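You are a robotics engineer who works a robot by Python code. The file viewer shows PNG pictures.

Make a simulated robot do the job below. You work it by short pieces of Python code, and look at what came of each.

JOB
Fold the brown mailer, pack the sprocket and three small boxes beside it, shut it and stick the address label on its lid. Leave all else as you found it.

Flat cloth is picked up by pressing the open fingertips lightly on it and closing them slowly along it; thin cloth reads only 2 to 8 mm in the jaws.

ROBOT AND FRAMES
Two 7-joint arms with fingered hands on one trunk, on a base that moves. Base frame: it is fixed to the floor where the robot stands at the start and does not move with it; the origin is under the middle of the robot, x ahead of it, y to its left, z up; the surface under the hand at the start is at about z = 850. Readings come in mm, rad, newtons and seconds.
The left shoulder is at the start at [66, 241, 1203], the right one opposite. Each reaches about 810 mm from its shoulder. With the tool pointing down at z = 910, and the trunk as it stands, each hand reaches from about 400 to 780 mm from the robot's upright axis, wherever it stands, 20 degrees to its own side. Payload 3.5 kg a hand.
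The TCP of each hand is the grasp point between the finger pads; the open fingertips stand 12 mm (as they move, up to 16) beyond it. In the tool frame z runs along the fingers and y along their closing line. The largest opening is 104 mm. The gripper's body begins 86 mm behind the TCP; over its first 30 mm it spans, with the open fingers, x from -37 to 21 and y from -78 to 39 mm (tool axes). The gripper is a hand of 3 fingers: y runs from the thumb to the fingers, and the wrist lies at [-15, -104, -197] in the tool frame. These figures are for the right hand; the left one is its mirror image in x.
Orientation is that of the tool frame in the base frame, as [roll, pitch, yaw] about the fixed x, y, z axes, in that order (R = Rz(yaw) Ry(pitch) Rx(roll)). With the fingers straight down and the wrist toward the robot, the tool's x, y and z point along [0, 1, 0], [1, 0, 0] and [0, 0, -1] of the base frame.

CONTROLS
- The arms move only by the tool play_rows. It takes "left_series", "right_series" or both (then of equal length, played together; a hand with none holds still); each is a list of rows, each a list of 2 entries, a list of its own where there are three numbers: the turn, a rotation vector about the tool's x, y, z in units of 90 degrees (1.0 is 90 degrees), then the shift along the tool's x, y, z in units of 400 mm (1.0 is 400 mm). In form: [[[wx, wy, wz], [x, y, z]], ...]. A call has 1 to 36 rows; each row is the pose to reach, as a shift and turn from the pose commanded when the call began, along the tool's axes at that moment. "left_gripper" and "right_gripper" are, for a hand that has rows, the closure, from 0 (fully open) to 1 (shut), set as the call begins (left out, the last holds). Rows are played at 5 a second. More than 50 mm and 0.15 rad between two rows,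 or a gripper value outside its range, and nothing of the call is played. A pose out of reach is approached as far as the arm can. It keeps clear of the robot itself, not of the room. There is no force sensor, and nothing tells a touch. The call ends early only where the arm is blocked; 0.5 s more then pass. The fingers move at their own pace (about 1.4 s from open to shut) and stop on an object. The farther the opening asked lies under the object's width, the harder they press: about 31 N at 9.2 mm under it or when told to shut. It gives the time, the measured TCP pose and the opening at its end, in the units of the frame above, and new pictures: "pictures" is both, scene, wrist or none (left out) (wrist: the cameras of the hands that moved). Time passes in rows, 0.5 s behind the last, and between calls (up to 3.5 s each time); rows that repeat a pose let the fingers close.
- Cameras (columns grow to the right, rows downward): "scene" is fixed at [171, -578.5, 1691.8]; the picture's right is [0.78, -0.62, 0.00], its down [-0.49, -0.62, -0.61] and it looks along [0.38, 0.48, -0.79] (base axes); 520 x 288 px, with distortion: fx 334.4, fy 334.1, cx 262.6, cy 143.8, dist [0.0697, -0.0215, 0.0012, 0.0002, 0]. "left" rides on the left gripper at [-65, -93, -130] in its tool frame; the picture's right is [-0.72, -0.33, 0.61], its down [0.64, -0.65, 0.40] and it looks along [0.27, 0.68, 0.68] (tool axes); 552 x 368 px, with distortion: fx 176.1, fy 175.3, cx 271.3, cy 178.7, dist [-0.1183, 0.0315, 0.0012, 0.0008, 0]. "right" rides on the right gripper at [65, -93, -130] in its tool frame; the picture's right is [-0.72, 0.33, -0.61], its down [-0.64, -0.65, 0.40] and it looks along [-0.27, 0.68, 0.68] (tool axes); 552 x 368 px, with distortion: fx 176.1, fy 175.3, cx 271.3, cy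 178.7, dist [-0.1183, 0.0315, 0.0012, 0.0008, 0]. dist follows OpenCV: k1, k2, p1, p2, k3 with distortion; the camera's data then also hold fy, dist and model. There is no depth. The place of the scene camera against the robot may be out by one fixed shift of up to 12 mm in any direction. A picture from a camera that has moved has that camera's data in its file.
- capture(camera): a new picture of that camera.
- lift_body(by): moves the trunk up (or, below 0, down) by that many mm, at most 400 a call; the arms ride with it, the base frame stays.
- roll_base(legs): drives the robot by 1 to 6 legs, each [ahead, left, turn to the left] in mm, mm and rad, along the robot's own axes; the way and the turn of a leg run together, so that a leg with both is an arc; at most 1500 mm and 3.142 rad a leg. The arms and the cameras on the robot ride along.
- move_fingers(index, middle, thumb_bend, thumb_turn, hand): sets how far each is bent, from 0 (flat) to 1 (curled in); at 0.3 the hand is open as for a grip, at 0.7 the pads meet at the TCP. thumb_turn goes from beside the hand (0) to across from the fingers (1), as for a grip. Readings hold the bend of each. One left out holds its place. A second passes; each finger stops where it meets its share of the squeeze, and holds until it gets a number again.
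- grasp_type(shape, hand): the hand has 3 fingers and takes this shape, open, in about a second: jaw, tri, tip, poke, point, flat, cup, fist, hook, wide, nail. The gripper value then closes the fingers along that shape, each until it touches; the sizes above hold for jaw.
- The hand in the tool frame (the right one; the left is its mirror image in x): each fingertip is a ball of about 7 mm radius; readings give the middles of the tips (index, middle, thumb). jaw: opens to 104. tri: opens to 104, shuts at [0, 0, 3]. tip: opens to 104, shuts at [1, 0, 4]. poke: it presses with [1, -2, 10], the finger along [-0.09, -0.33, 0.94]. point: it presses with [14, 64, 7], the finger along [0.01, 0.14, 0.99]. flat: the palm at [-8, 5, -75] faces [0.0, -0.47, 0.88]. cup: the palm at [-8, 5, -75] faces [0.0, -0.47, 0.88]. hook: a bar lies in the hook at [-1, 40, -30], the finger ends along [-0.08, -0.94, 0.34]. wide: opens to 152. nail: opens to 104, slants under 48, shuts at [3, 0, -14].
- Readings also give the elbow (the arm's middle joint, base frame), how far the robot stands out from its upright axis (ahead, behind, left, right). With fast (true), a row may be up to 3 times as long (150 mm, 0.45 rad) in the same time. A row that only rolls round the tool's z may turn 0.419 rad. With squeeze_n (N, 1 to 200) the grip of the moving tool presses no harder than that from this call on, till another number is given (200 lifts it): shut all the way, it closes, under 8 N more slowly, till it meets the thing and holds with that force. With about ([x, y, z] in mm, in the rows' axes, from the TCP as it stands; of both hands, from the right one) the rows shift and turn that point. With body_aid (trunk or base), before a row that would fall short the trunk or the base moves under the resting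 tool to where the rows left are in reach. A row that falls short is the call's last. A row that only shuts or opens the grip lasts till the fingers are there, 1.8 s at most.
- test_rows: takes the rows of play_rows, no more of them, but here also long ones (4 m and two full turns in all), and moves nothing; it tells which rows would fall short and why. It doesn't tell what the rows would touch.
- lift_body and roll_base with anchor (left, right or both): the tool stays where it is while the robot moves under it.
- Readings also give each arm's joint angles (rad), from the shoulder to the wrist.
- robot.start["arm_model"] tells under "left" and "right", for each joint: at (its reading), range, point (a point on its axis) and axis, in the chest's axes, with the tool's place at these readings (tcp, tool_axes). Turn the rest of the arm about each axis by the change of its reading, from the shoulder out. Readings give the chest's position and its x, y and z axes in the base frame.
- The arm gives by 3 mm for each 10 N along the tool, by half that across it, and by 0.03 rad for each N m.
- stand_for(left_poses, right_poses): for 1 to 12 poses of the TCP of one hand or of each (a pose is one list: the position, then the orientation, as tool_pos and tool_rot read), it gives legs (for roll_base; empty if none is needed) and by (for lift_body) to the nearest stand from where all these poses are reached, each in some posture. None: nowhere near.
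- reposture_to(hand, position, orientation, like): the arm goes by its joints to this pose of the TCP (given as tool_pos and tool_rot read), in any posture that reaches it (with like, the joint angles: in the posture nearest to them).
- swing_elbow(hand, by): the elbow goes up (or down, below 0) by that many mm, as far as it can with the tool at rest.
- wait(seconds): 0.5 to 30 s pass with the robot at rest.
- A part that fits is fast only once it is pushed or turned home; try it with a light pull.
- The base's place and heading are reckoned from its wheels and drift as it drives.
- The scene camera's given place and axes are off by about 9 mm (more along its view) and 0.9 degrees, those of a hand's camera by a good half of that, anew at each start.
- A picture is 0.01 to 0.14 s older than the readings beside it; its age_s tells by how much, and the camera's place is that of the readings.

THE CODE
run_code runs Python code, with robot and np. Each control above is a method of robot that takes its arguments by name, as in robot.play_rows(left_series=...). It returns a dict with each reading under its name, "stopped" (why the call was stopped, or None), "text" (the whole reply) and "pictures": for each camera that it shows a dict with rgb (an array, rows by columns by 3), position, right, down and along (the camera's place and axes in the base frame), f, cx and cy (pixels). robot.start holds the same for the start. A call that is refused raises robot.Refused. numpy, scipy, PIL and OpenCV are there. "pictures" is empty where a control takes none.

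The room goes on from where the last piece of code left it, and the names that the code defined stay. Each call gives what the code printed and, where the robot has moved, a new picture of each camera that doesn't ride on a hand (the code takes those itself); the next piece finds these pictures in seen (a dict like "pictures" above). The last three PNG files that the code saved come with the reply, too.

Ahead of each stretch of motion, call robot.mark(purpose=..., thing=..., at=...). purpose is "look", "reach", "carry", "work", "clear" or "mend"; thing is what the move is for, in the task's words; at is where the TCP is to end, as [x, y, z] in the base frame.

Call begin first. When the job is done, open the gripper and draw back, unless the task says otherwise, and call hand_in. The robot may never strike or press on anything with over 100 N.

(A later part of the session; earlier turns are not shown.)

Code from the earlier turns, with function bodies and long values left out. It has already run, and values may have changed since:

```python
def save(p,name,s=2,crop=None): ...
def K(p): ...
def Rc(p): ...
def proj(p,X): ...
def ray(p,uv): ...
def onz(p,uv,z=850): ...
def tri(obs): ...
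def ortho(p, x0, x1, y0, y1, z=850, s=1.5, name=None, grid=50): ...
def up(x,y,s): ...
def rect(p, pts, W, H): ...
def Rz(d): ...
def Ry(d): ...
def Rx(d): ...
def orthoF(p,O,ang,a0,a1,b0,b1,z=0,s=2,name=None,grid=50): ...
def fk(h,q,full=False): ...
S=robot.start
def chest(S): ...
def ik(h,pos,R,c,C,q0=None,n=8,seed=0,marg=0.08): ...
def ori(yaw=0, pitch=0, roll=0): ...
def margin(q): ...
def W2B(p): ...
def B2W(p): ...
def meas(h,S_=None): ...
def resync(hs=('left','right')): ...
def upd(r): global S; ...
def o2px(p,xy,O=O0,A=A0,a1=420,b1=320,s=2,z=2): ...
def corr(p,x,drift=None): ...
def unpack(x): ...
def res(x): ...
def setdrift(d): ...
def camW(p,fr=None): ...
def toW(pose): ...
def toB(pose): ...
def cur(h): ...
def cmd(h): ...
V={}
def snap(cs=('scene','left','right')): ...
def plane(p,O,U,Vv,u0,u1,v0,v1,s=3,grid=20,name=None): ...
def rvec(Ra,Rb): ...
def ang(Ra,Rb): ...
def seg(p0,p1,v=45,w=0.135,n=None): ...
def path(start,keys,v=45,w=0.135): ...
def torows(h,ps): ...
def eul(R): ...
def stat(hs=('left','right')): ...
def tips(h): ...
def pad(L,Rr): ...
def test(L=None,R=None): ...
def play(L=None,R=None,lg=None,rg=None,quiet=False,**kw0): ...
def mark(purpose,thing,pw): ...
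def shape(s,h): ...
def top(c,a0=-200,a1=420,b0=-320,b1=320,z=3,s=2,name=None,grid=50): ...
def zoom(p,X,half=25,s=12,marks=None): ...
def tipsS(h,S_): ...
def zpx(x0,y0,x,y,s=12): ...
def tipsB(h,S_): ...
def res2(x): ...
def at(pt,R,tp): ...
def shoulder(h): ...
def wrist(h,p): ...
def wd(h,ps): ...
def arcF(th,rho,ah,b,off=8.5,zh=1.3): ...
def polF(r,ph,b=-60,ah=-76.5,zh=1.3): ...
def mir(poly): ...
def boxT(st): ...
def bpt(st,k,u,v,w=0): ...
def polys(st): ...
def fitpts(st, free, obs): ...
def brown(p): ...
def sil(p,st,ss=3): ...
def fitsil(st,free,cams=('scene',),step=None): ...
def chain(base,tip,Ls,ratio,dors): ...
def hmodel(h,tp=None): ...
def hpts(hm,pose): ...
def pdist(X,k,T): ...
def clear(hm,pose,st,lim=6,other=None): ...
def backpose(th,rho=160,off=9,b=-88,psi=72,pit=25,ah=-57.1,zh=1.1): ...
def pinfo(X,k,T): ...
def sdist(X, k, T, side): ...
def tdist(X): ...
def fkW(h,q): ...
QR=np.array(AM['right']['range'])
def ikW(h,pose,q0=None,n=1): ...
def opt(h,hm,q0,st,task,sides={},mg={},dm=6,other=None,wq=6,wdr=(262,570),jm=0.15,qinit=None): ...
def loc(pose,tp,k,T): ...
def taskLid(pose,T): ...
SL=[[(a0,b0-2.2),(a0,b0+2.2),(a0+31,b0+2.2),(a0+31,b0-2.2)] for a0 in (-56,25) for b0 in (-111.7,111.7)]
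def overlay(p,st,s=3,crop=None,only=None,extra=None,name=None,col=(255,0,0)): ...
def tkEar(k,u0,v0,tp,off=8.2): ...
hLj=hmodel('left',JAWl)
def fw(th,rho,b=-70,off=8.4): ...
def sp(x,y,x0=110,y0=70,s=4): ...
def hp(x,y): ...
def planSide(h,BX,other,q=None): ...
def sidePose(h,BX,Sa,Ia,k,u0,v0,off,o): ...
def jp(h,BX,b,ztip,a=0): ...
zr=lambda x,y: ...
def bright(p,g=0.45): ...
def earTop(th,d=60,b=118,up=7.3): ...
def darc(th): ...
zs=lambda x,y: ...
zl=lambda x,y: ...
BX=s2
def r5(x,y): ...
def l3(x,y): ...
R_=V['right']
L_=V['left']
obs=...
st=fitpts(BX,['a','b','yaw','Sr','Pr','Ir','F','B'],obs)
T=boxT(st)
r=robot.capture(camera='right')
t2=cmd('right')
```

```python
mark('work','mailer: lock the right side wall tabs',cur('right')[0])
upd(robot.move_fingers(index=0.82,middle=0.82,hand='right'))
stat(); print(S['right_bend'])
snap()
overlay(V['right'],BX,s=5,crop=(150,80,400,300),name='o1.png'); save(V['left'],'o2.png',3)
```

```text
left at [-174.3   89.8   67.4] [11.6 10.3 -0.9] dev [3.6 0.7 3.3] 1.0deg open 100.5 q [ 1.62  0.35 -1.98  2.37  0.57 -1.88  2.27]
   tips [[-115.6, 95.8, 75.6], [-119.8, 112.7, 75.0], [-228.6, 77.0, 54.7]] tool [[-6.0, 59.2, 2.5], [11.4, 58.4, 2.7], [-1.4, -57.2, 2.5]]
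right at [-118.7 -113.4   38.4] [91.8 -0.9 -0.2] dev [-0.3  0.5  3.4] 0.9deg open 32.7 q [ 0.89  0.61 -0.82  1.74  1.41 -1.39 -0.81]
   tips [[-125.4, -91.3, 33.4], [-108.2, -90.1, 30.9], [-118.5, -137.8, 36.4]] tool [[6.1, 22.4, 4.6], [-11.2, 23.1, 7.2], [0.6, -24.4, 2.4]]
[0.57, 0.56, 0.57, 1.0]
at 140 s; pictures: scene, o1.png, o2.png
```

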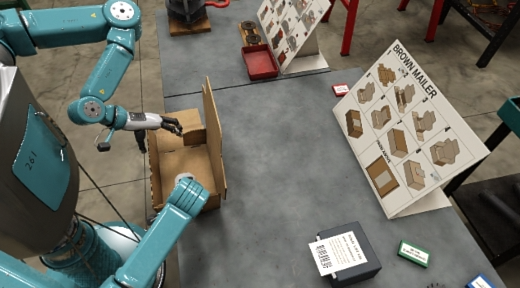

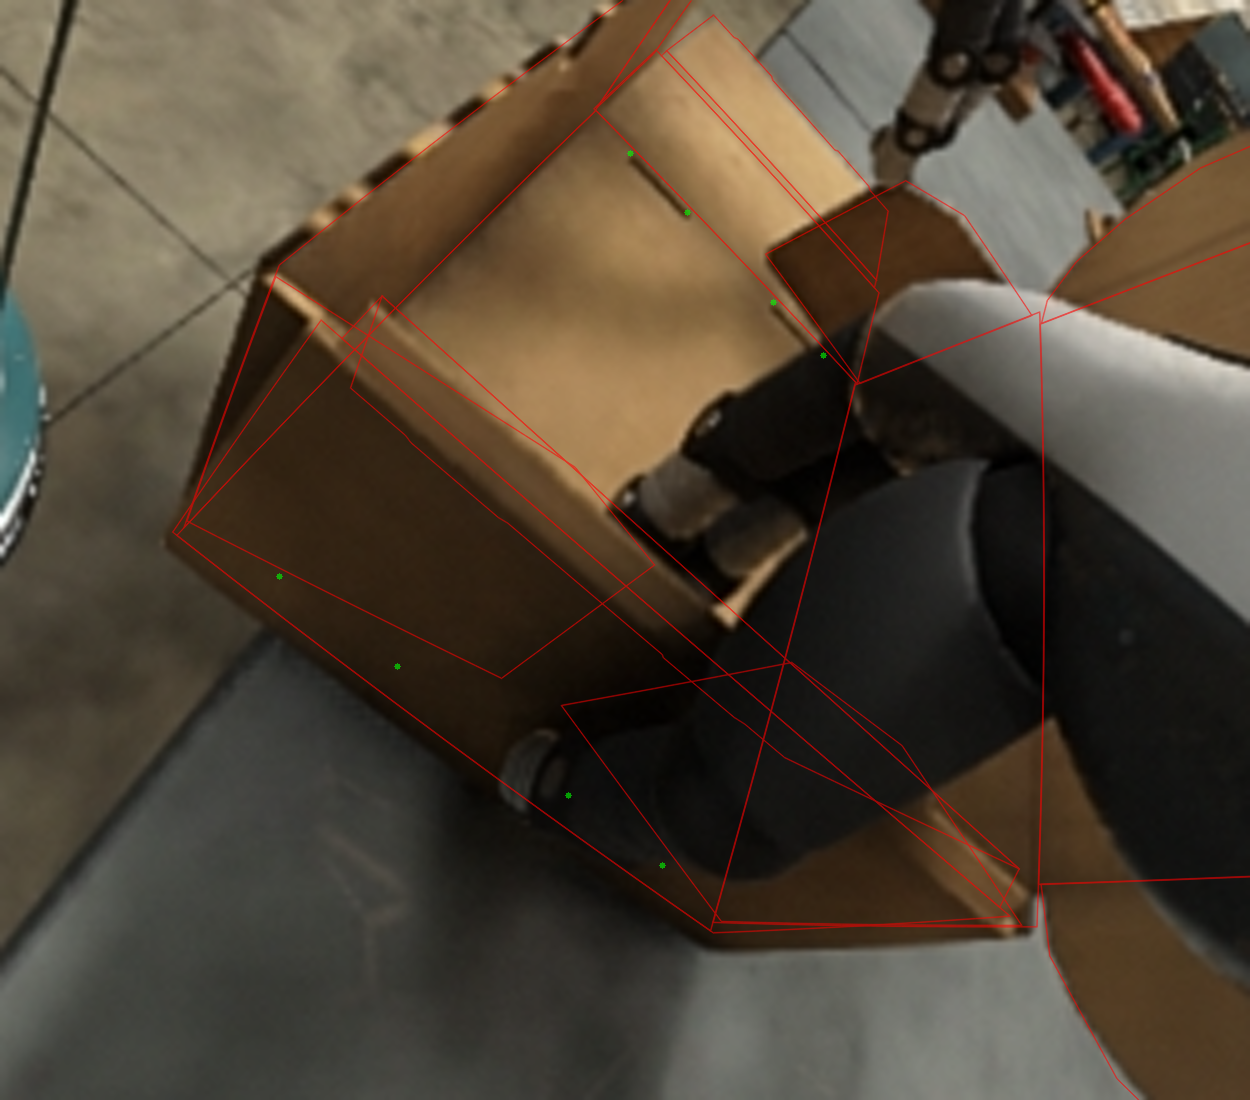

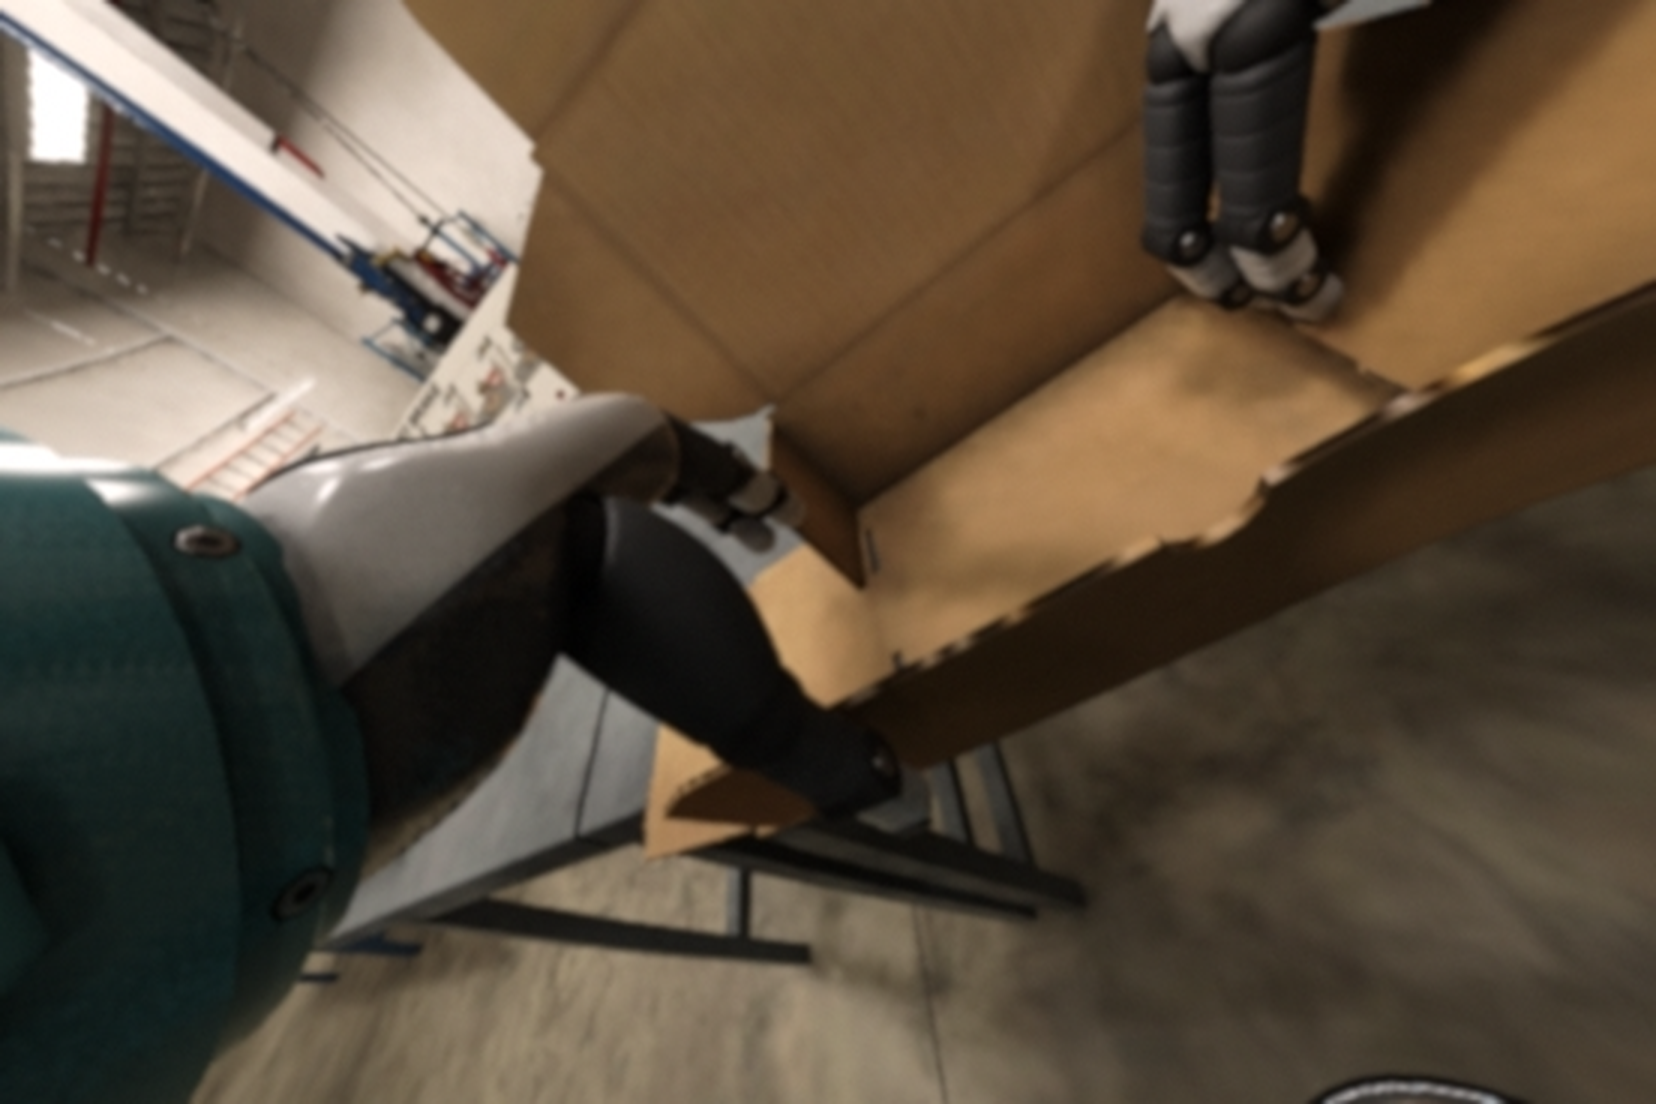

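```python
R_=V['right']; L_=V['left']
overlay(bright(L_),None,s=10,crop=(210,110,330,290),name='o1.png'); overlay(bright(R_),None,s=10,crop=(240,50,380,170),name='o2.png')
print(clear(hLj,cur('left'),BX,lim=12))
print(hLj[0]); print(np.round(np.c_[hLj[1],hLj[2]],1).tolist())
print(QR)
```

```text
{'thb-F': 5, 'idx-EBl': 4, 'idxTip-EBl': 2, 'mid-EBl': 9, 'midTip-EBl': 9}
['idx', 'idx', 'idx', 'idx', 'idx', 'idx', 'idx', 'idx', 'idx', 'idx', 'idx', 'idx', 'idxTip', 'mid', 'mid', 'mid', 'mid', 'mid', 'mid', 'mid', 'mid', 'mid', 'mid', 'mid', 'mid', 'midTip', 'thb', 'thb', 'thb', 'thb', 'thb', 'thb', 'thb', 'thb', 'thb', 'thb', 'thb', 'thb', 'thbTip', 'palm', 'palm', 'palm', 'palm', 'palm', 'palm', 'palm', 'palm', 'palm', 'palm', 'palm', 'palm', 'palm', 'palm', 'palm', 'palm', 'palm', 'palm', 'flange', 'link', 'wrist', 'cam', 'cam']
[[-13.0, 25.0, -68.0, 9.5], [-12.3, 32.1, -60.0, 9.2], [-11.6, 39.3, -52.0, 9.0], [-11.0, 46.4, -44.0, 8.8], [-10.3, 53.6, -36.0, 8.5], [-9.7, 55.1, -30.5, 8.2], [-9.1, 56.6, -25.0, 8.0], [-8.5, 58.1, -19.4, 7.8], [-7.9, 59.6, -13.9, 7.5], [-7.4, 59.3, -9.7, 7.4], [-6.9, 59.0, -5.5, 7.2], [-6.4, 58.6, -1.3, 7.1], [-5.9, 58.3, 2.9, 7.0], [11.0, 32.0, -67.0, 9.5], [11.0, 40.2, -58.9, 9.2], [11.0, 48.4, -50.9, 9.0], [11.1, 56.6, -42.8, 8.8], [11.1, 64.8, -34.7, 8.5], [11.1, 65.2, -28.7, 8.2], [11.1, 65.6, -22.7, 8.0], [11.1, 66.0, -16.8, 7.8], [11.1, 66.5, -10.8, 7.5], [11.2, 64.6, -7.0, 7.4], [11.2, 62.6, -3.2, 7.2], [11.2, 60.7, 0.6, 7.1], [11.2, 58.8, 4.4, 7.0], [-8.0, -25.0, -88.0, 15.0], [-7.1, -29.0, -77.4, 14.2], [-6.1, -32.9, -66.8, 13.5], [-5.2, -36.9, -56.2, 12.8], [-4.2, -40.9, -45.6, 12.0], [-3.6, -43.5, -38.6, 11.2], [-3.0, -46.2, -31.5, 10.5], [-2.4, -48.8, -24.4, 9.8], [-1.8, -51.5, -17.4, 9.0], [-1.3, -53.3, -12.4, 8.6], [-0.9, -55.2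, -7.5, 8.2], [-0.4, -57.0, -2.5, 7.9], [-0.0, -58.9, 2.4, 7.5], [15.0, 24.0, -80.0, 13.0], [15.0, 10.4, -87.2, 13.4], [15.0, -3.2, -94.4, 13.8], [15.0, -16.8, -101.6, 14.2], [15.0, -30.4, -108.8, 14.6], [15.0, -44.0, -116.0, 15.0], [2.0, 24.0, -80.0, 13.0], [2.0, 10.4, -87.2, 13.4], [2.0, -3.2, -94.4, 13.8], [2.0, -16.8, -101.6, 14.2], [2.0, -30.4, -108.8, 14.6], [2.0, -44.0, -116.0, 15.0], [-10.0, 24.0, -80.0, 13.0], [-10.0, 10.4, -87.2, 13.4], [-10.0, -3.2, -94.4, 13.8], [-10.0, -16.8, -101.6, 14.2], [-10.0, -30.4, -108.8, 14.6], [-10.0, -44.0, -116.0, 15.0], [15.0, -58.0, -135.0, 33.0], [15.0, -80.0, -165.0, 40.0], [15.0, -104.0, -197.0, 48.0], [-67.0, -98.0, -135.0, 19.0], [-40.0, -80.0, -135.0, 8.0]]
[[-1.15192  2.96706]
 [-0.40143  2.56563]
 [-2.56563  2.56563]
 [ 0.03491  2.51327]
 [-2.86234  2.86234]
 [-2.00713  2.00713]
 [-3.00197  3.00197]]
at 140 s; pictures: o1.png, o2.png
```

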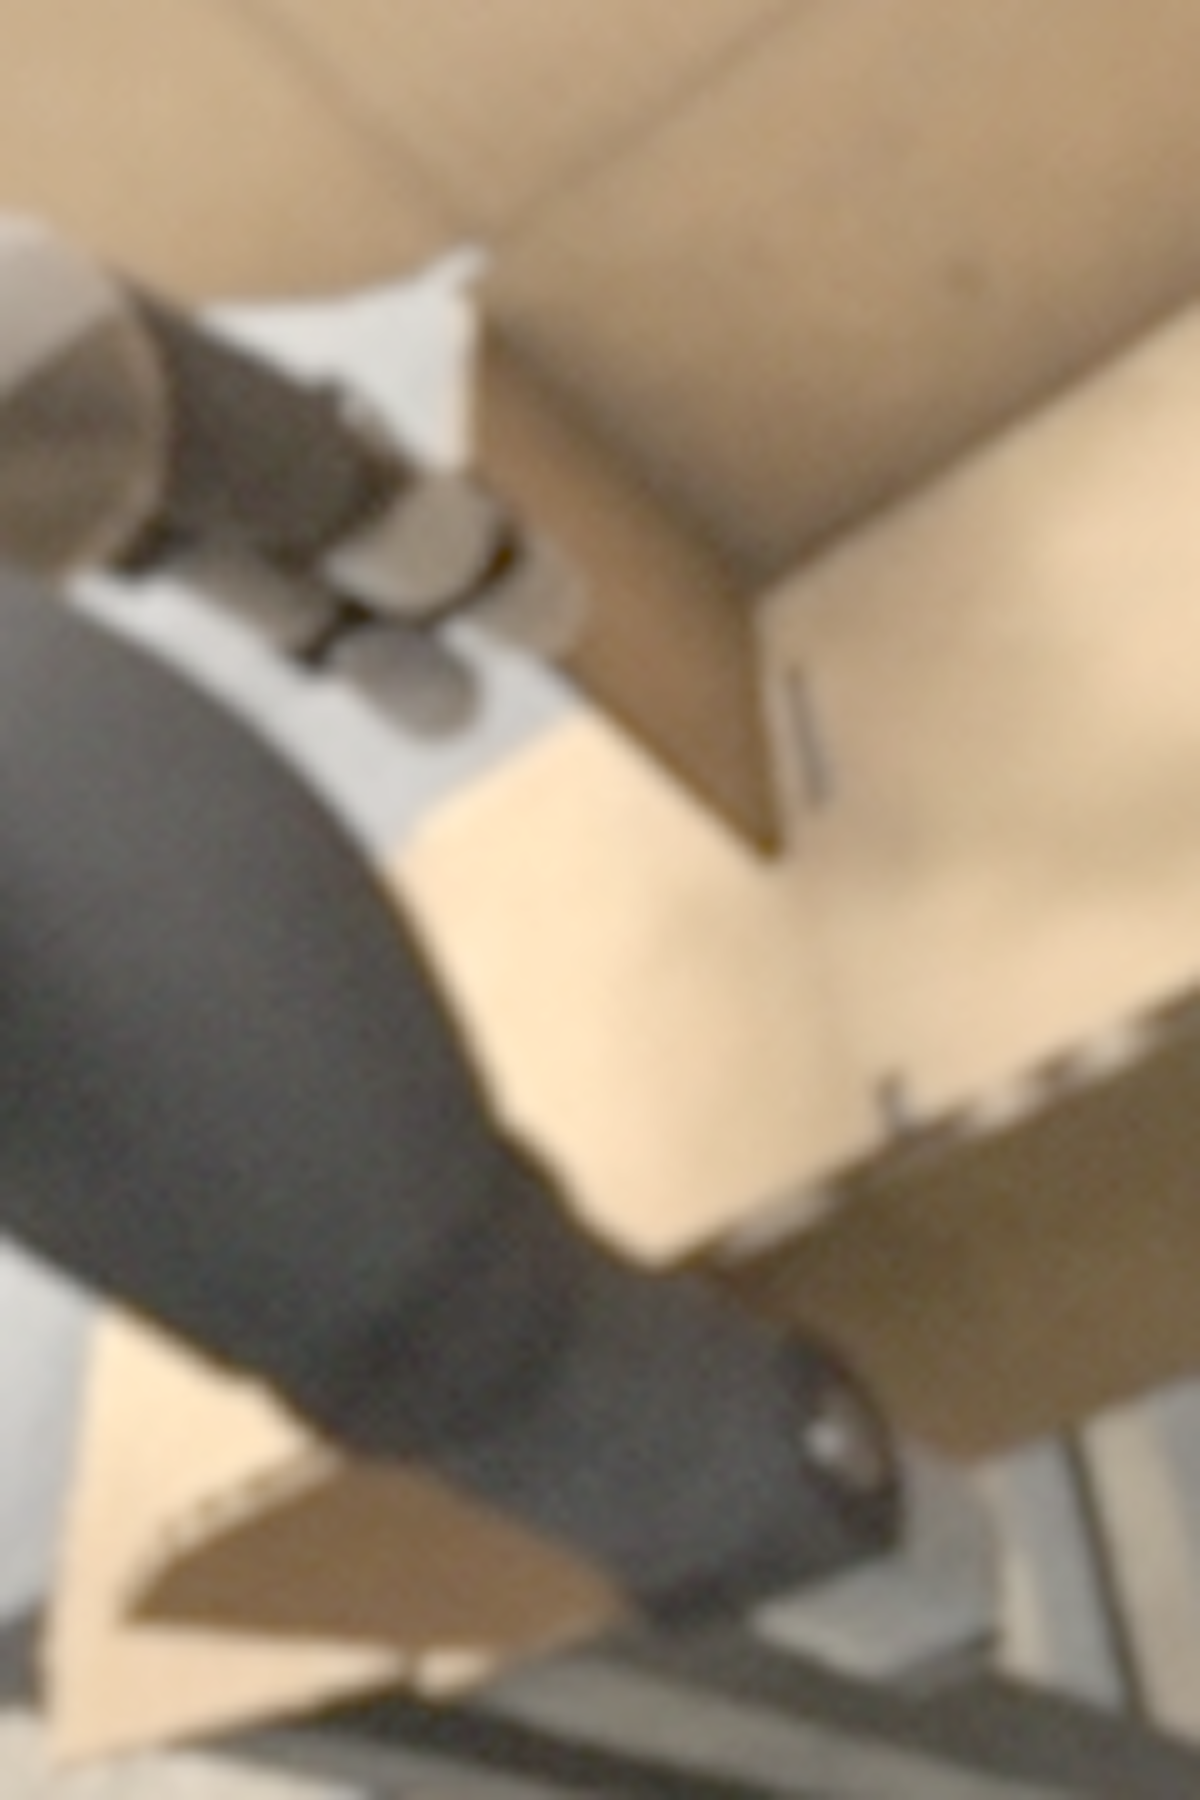

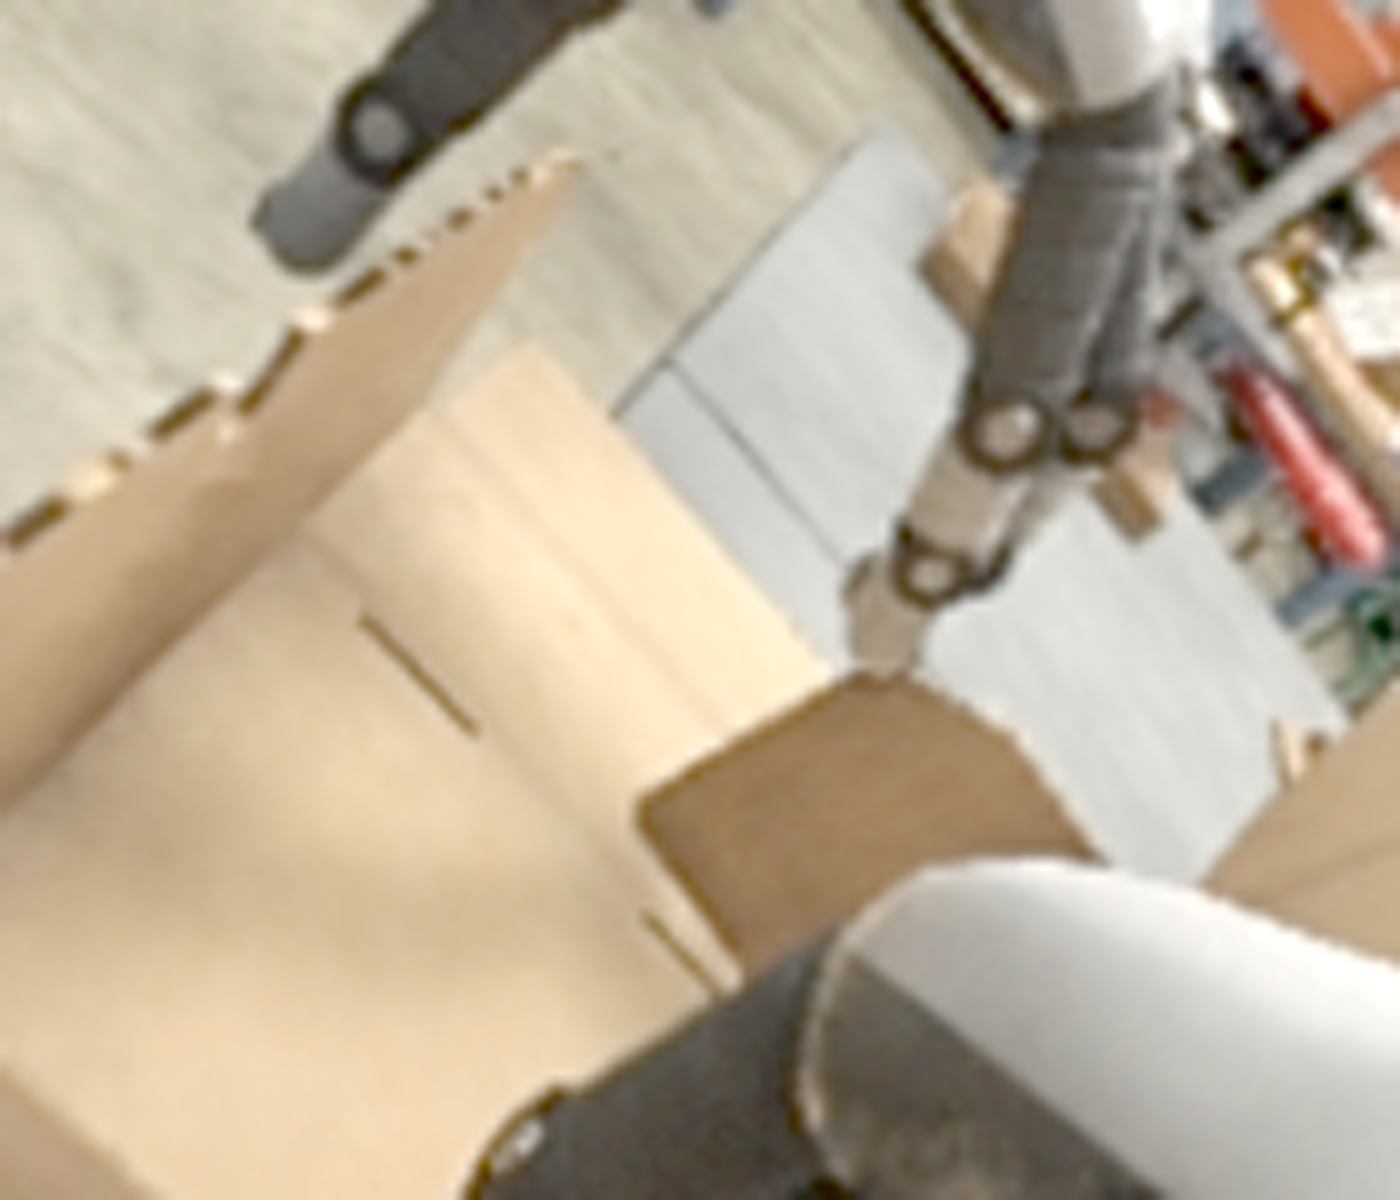

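```python
def r10(x,y): return sp(x,y,240,50,10)
def l10(x,y): return sp(x,y,210,110,10)
s0,s1=[ (sl[0][0],sl[0][1]+2.2,sl[2][0],sl[2][1]-2.2) for sl in SL if sl[0][1]>0 and sl[0][0]<0][0][:2],None
print(SL)
obsR=[(R_,'EBl',79,187,r10(638,812)),(R_,'EBl',138,187,r10(868,677)),(R_,'EBl',149,165,r10(1010,735)),(R_,'base',-55,111.7,r10(363,618)),(R_,'base',-25,111.7,r10(478,735)),(R_,'base',25,111.7,r10(645,912)),(R_,'EFl',-149,165,r10(570,155)),
      (R_,'base',-77.5,-119,r5(165,542)),(R_,'base',77.5,-119,r5(705,950)),(R_,'F',-154.6,-115.8,r5(262,275))]
obsL=[(L_,'EBl',79,187,l10(772,858)),(L_,'EBl',152,115.5,l10(472,290)),(L_,'base',55,111.7,l10(795,668)),(L_,'base',25,111.7,l10(820,803)),(L_,'base',-25,111.7,l10(886,1078)),(L_,'EFl',-138,187,l10(125,1615)),(L_,'Il',-70.5,280.3,l10(50,1757)),(L_,'L',302,107,l3(542,172))]
sR=fitpts(BX,['a','b','yaw','F','B','EBl'],obsR)
sL=fitpts(BX,['a','b','yaw','F','B','EBl'],obsL)
sA=fitpts(BX,['a','b','yaw','F','B','EBl'],obsR+obsL)
print(tri([(R_,r10(638,812)),(L_,l10(772,858))]), bpt(sA,'EBl',79,187))
print(tri([(R_,r10(882,648)),(L_,l10(540,615))]), tips('left')[0])
print(tri([(R_,r10(300,232)),(L_,l10(935,1560))]), tips('left')[2])
overlay(bright(L_),sA,s=10,crop=(210,110,330,290),name='o1.png'); overlay(bright(R_),sA,s=10,crop=(240,50,380,170),name='o2.png')
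```

```text
[[(-56, -113.9), (-56, -109.5), (-25, -109.5), (-25, -113.9)], [(-56, 109.5), (-56, 113.9), (-25, 113.9), (-25, 109.5)], [(25, -113.9), (25, -109.5), (56, -109.5), (56, -113.9)], [(25, 109.5), (25, 113.9), (56, 113.9), (56, 109.5)]]
{'a': -119.6, 'b': -12.3, 'yaw': 1.6, 'F': 81.9, 'B': 83.5, 'EBl': 93.7} res [-2.   1.1  1.9 -1.3 -0.1 -0.5 -0.2  0.7 -0.7  0.3 -0.1  0.7  1.  -0.6 -0.6  0.6  0.8 -0.1  0.4 -0.7]
{'a': -115.7, 'b': -10.7, 'yaw': 2.5, 'F': 80.4, 'B': 80.7, 'EBl': 90.5} res [-0.3 -0.4 -2.1  0.2 -0.8  0.2  0.  -0.5  0.3 -1.4 -2.1  0.1  0.2  1.9  0.2 -3.4]
{'a': -119.1, 'b': -11.7, 'yaw': 1.7, 'F': 81.3, 'B': 82.2, 'EBl': 91.0} res [-0.8 -0.1  3.4 -1.9  1.1 -0.7  0.   0.7 -0.5  0.3  0.1  0.6  0.8 -0.9  0.3  0.8  1.4 -0.5  0.6 -1.1  1.6  0.7 -1.1  0.3  0.2  0.3  0.9 -0.1  0.9 -0.5 -2.4
 -0.2  0.2  1.4 -1.1 -4.9]
(array([-114.6038604 ,  104.57399429,   13.7304595 ]), [0.33769552456481017, 0.3376955245648401]) [-116.48047082  102.68020782   13.27905512]
(array([-113.31712577,   98.83714996,   70.56368583]), [0.9840458031262277, 0.9840458031262183]) [-115.59898002   95.83865815   75.60411692]
(array([-228.26660043,   78.37953524,   52.30931917]), [0.02845659312018642, 0.028456593120118424]) [-228.64619495   76.98800205   54.74506706]
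at 140 s; pictures: o1.png, o2.png
```

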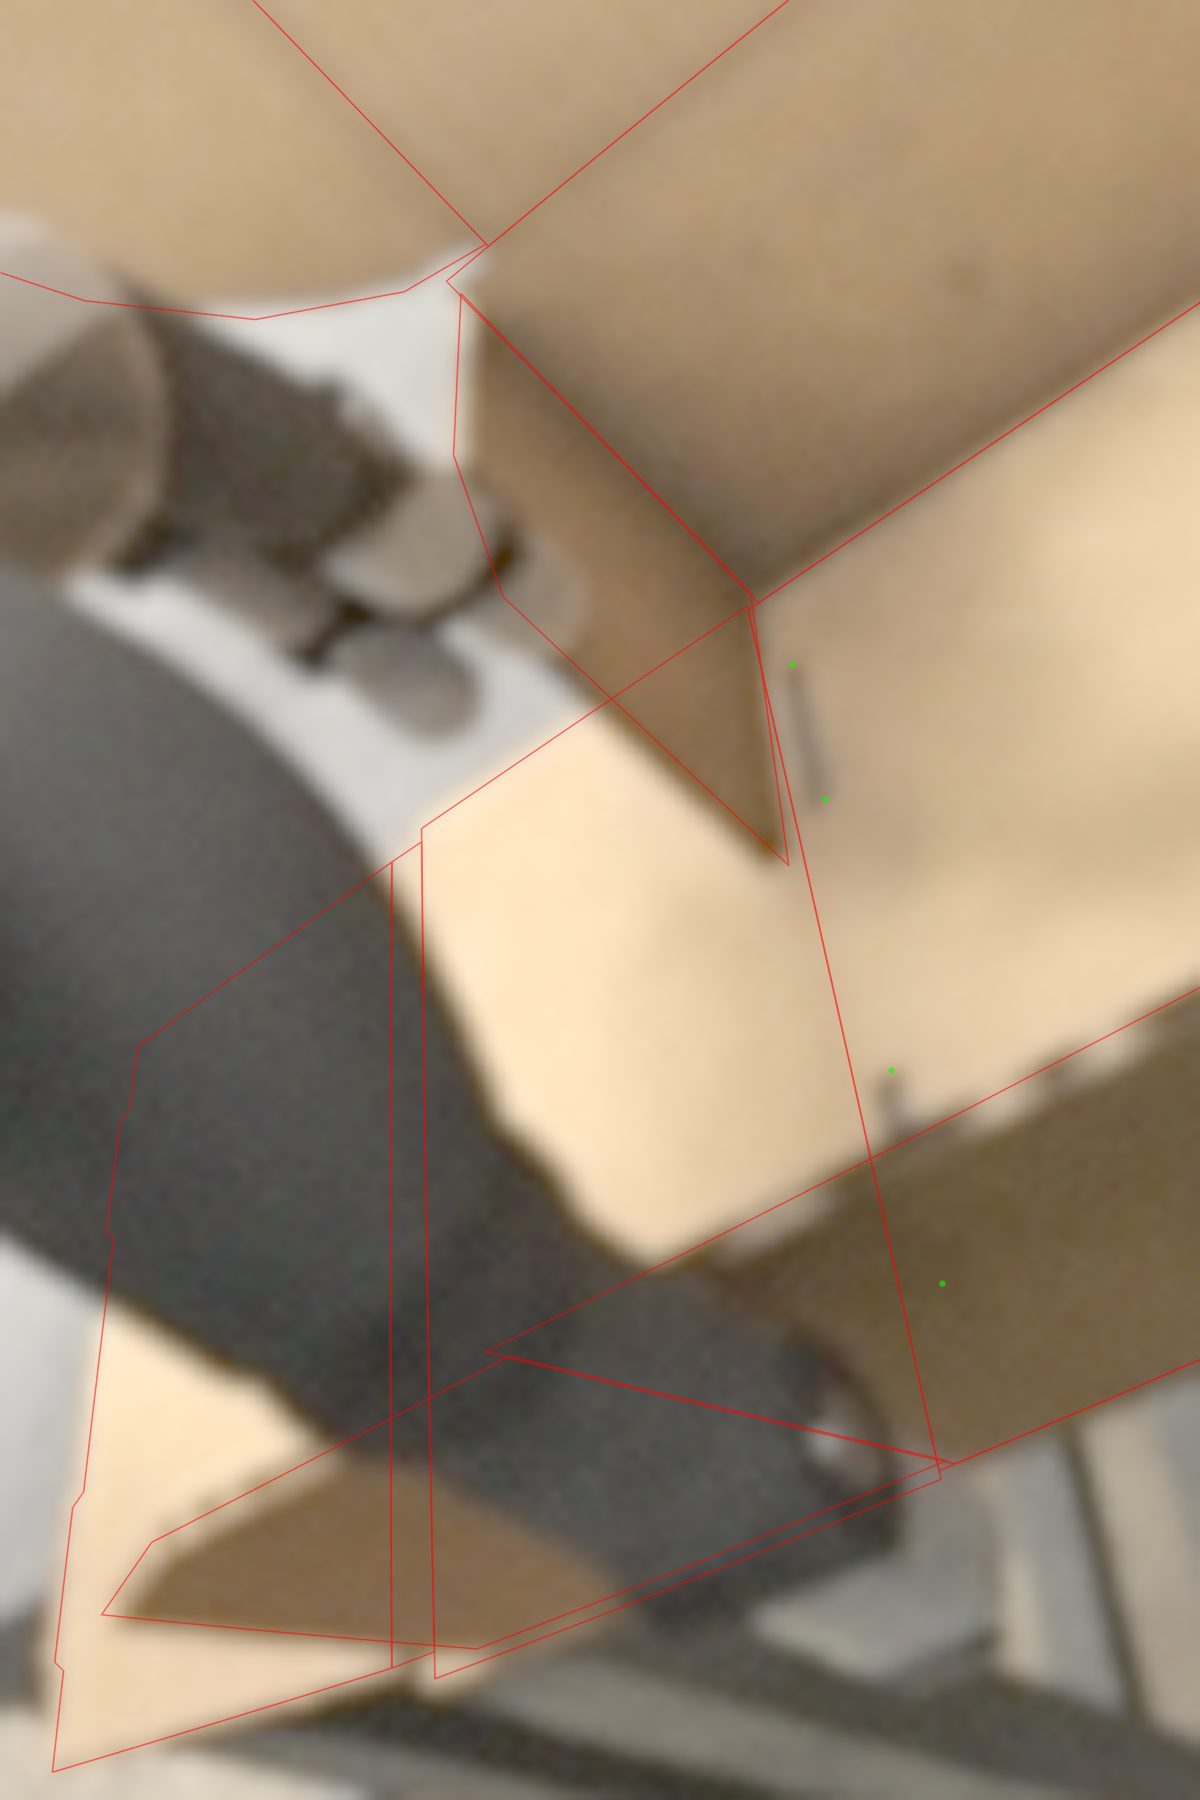

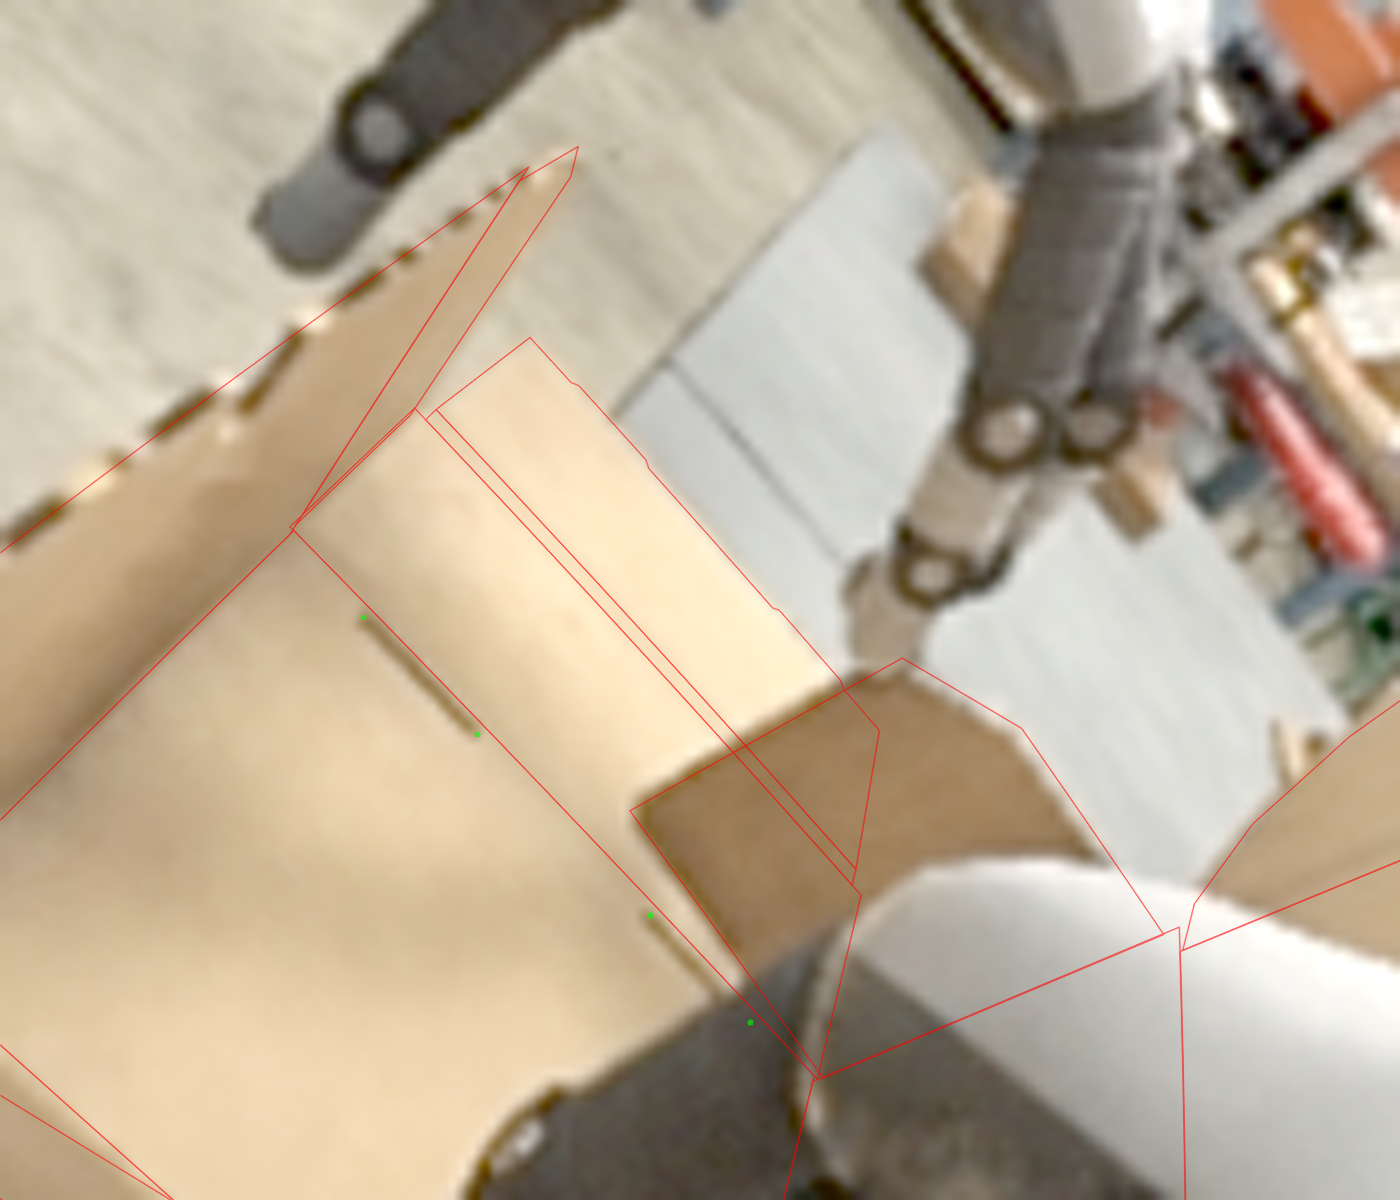

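```python
BX.update({k:sA[k] for k in ('a','b','yaw','F','B','EBl')}); BX['a']=-118; BX['EBl']=90.5; BX['B']=81.5
pL,RL=cmd('left')
mark('mend','mailer: hold front and back walls upright',pL+[0,0,17])
play(L=path(cmd('left'),[(pL+np.array([2,0,19]),RL)],v=12),quiet=True)
upd(robot.move_fingers(index=0.2,middle=0.2,thumb_bend=0.08,hand='left'))
stat(['left']); print(S['left_bend'])
hL2=hmodel('left'); TL=np.array(S['left_fingertips'])
def earP(th,d=45,up=7.0,st=None):
    s=dict(BX if st is None else st); s['B']=th; h=75.5-d*3/49.5-1.0
    return bpt(s,'EBl',76.5+h,115.5+d)+np.array([0,0,up]),s
for th,up in ((81.5,13),(81.5,7),(86,7),(91,7)):
    pt,s=earP(th,up=up); ps=at(pt,RL,TL[1]); print(th,np.round(pt,1),np.round(ps[0],1),clear(hL2,ps,s,lim=25),wd('left',[ps]),np.round(ikW('left',ps)[1],2))
```

```text
left at [-174.4   89.4   85.2] [11.6 10.3 -0.9] dev [1.4 0.3 2.1] 1.0deg open 133.3 q [ 1.71  0.34 -1.97  2.4   0.66 -1.86  2.31]
   tips [[-105.0, 96.5, 101.8], [-102.1, 115.6, 98.5], [-248.1, 75.7, 78.1]] tool [[-7.3, 71.3, -3.8], [10.9, 77.3, 0.3], [1.5, -75.0, -6.4]]
[0.2, 0.2, 0.0, 0.99]
81.5 [-78.8 104.6  91.7] [-151.4   79.    78.6] {'thb-F': 4, 'thbTip-F': 9, 'idx-EBl': 19, 'idxTip-EBl': 16, 'mid-EBl': 8, 'midTip-EBl': 4} [294] [ 1.71  0.32 -1.97  2.29  0.67 -1.79  2.24]
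81.5 [-78.8 104.6  85.7] [-151.4   79.    72.6] {'thb-F': 1, 'thbTip-F': 10, 'idx-EBl': 15, 'idxTip-EBl': 13, 'mid-EBl': 2, 'midTip-EBl': -2} [296] [ 1.7   0.32 -1.99  2.28  0.65 -1.78  2.25]
86 [-84.8 104.4  82.8] [-157.4   78.8   69.7] {'thb-F': 5, 'thbTip-F': 16, 'idx-EBl': 15, 'idxTip-EBl': 13, 'mid-EBl': 2, 'midTip-EBl': -2} [293] [ 1.69  0.31 -1.99  2.29  0.64 -1.8   2.27]
91 [-91.2 104.3  79.1] [-163.7   78.6   65.9] {'thb-F': 9, 'thbTip-F': 23, 'idx-EBl': 16, 'idxTip-EBl': 13, 'mid-EBl': 2, 'midTip-EBl': -2} [290] [ 1.67  0.3  -2.    2.3   0.63 -1.81  2.28]
at 142 s; pictures: scene
```

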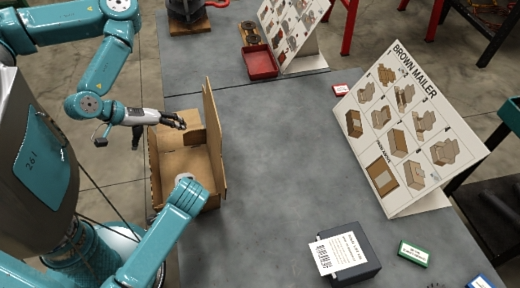

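```python
pt,s=earP(81.5,up=12); ps=at(pt,RL,TL[1])
mark('mend','mailer: hold front and back walls upright',ps[0])
play(L=path(cmd('left'),[ps],v=10))
snap(); R_=V['right']; L_=V['left']
overlay(bright(L_),BX,s=10,crop=(200,100,320,280),name='o1.png',extra=tips('left')); overlay(bright(R_),BX,s=10,crop=(240,50,380,170),name='o2.png',extra=tips('left'))
```

```text
left at [-149.5   79.1   79.2] [11.6 10.3 -0.7] dev [1.9 0.1 1.6] 0.9deg open 133.4 q [ 1.7   0.34 -1.96  2.29  0.65 -1.79  2.24]
   tips [[-80.0, 86.2, 95.8], [-77.2, 105.3, 92.6], [-223.2, 65.4, 72.1]] tool [[-7.3, 71.3, -3.8], [10.9, 77.3, 0.3], [1.5, -75.0, -6.4]]
at 142 s; pictures: scene, o1.png, o2.png
```

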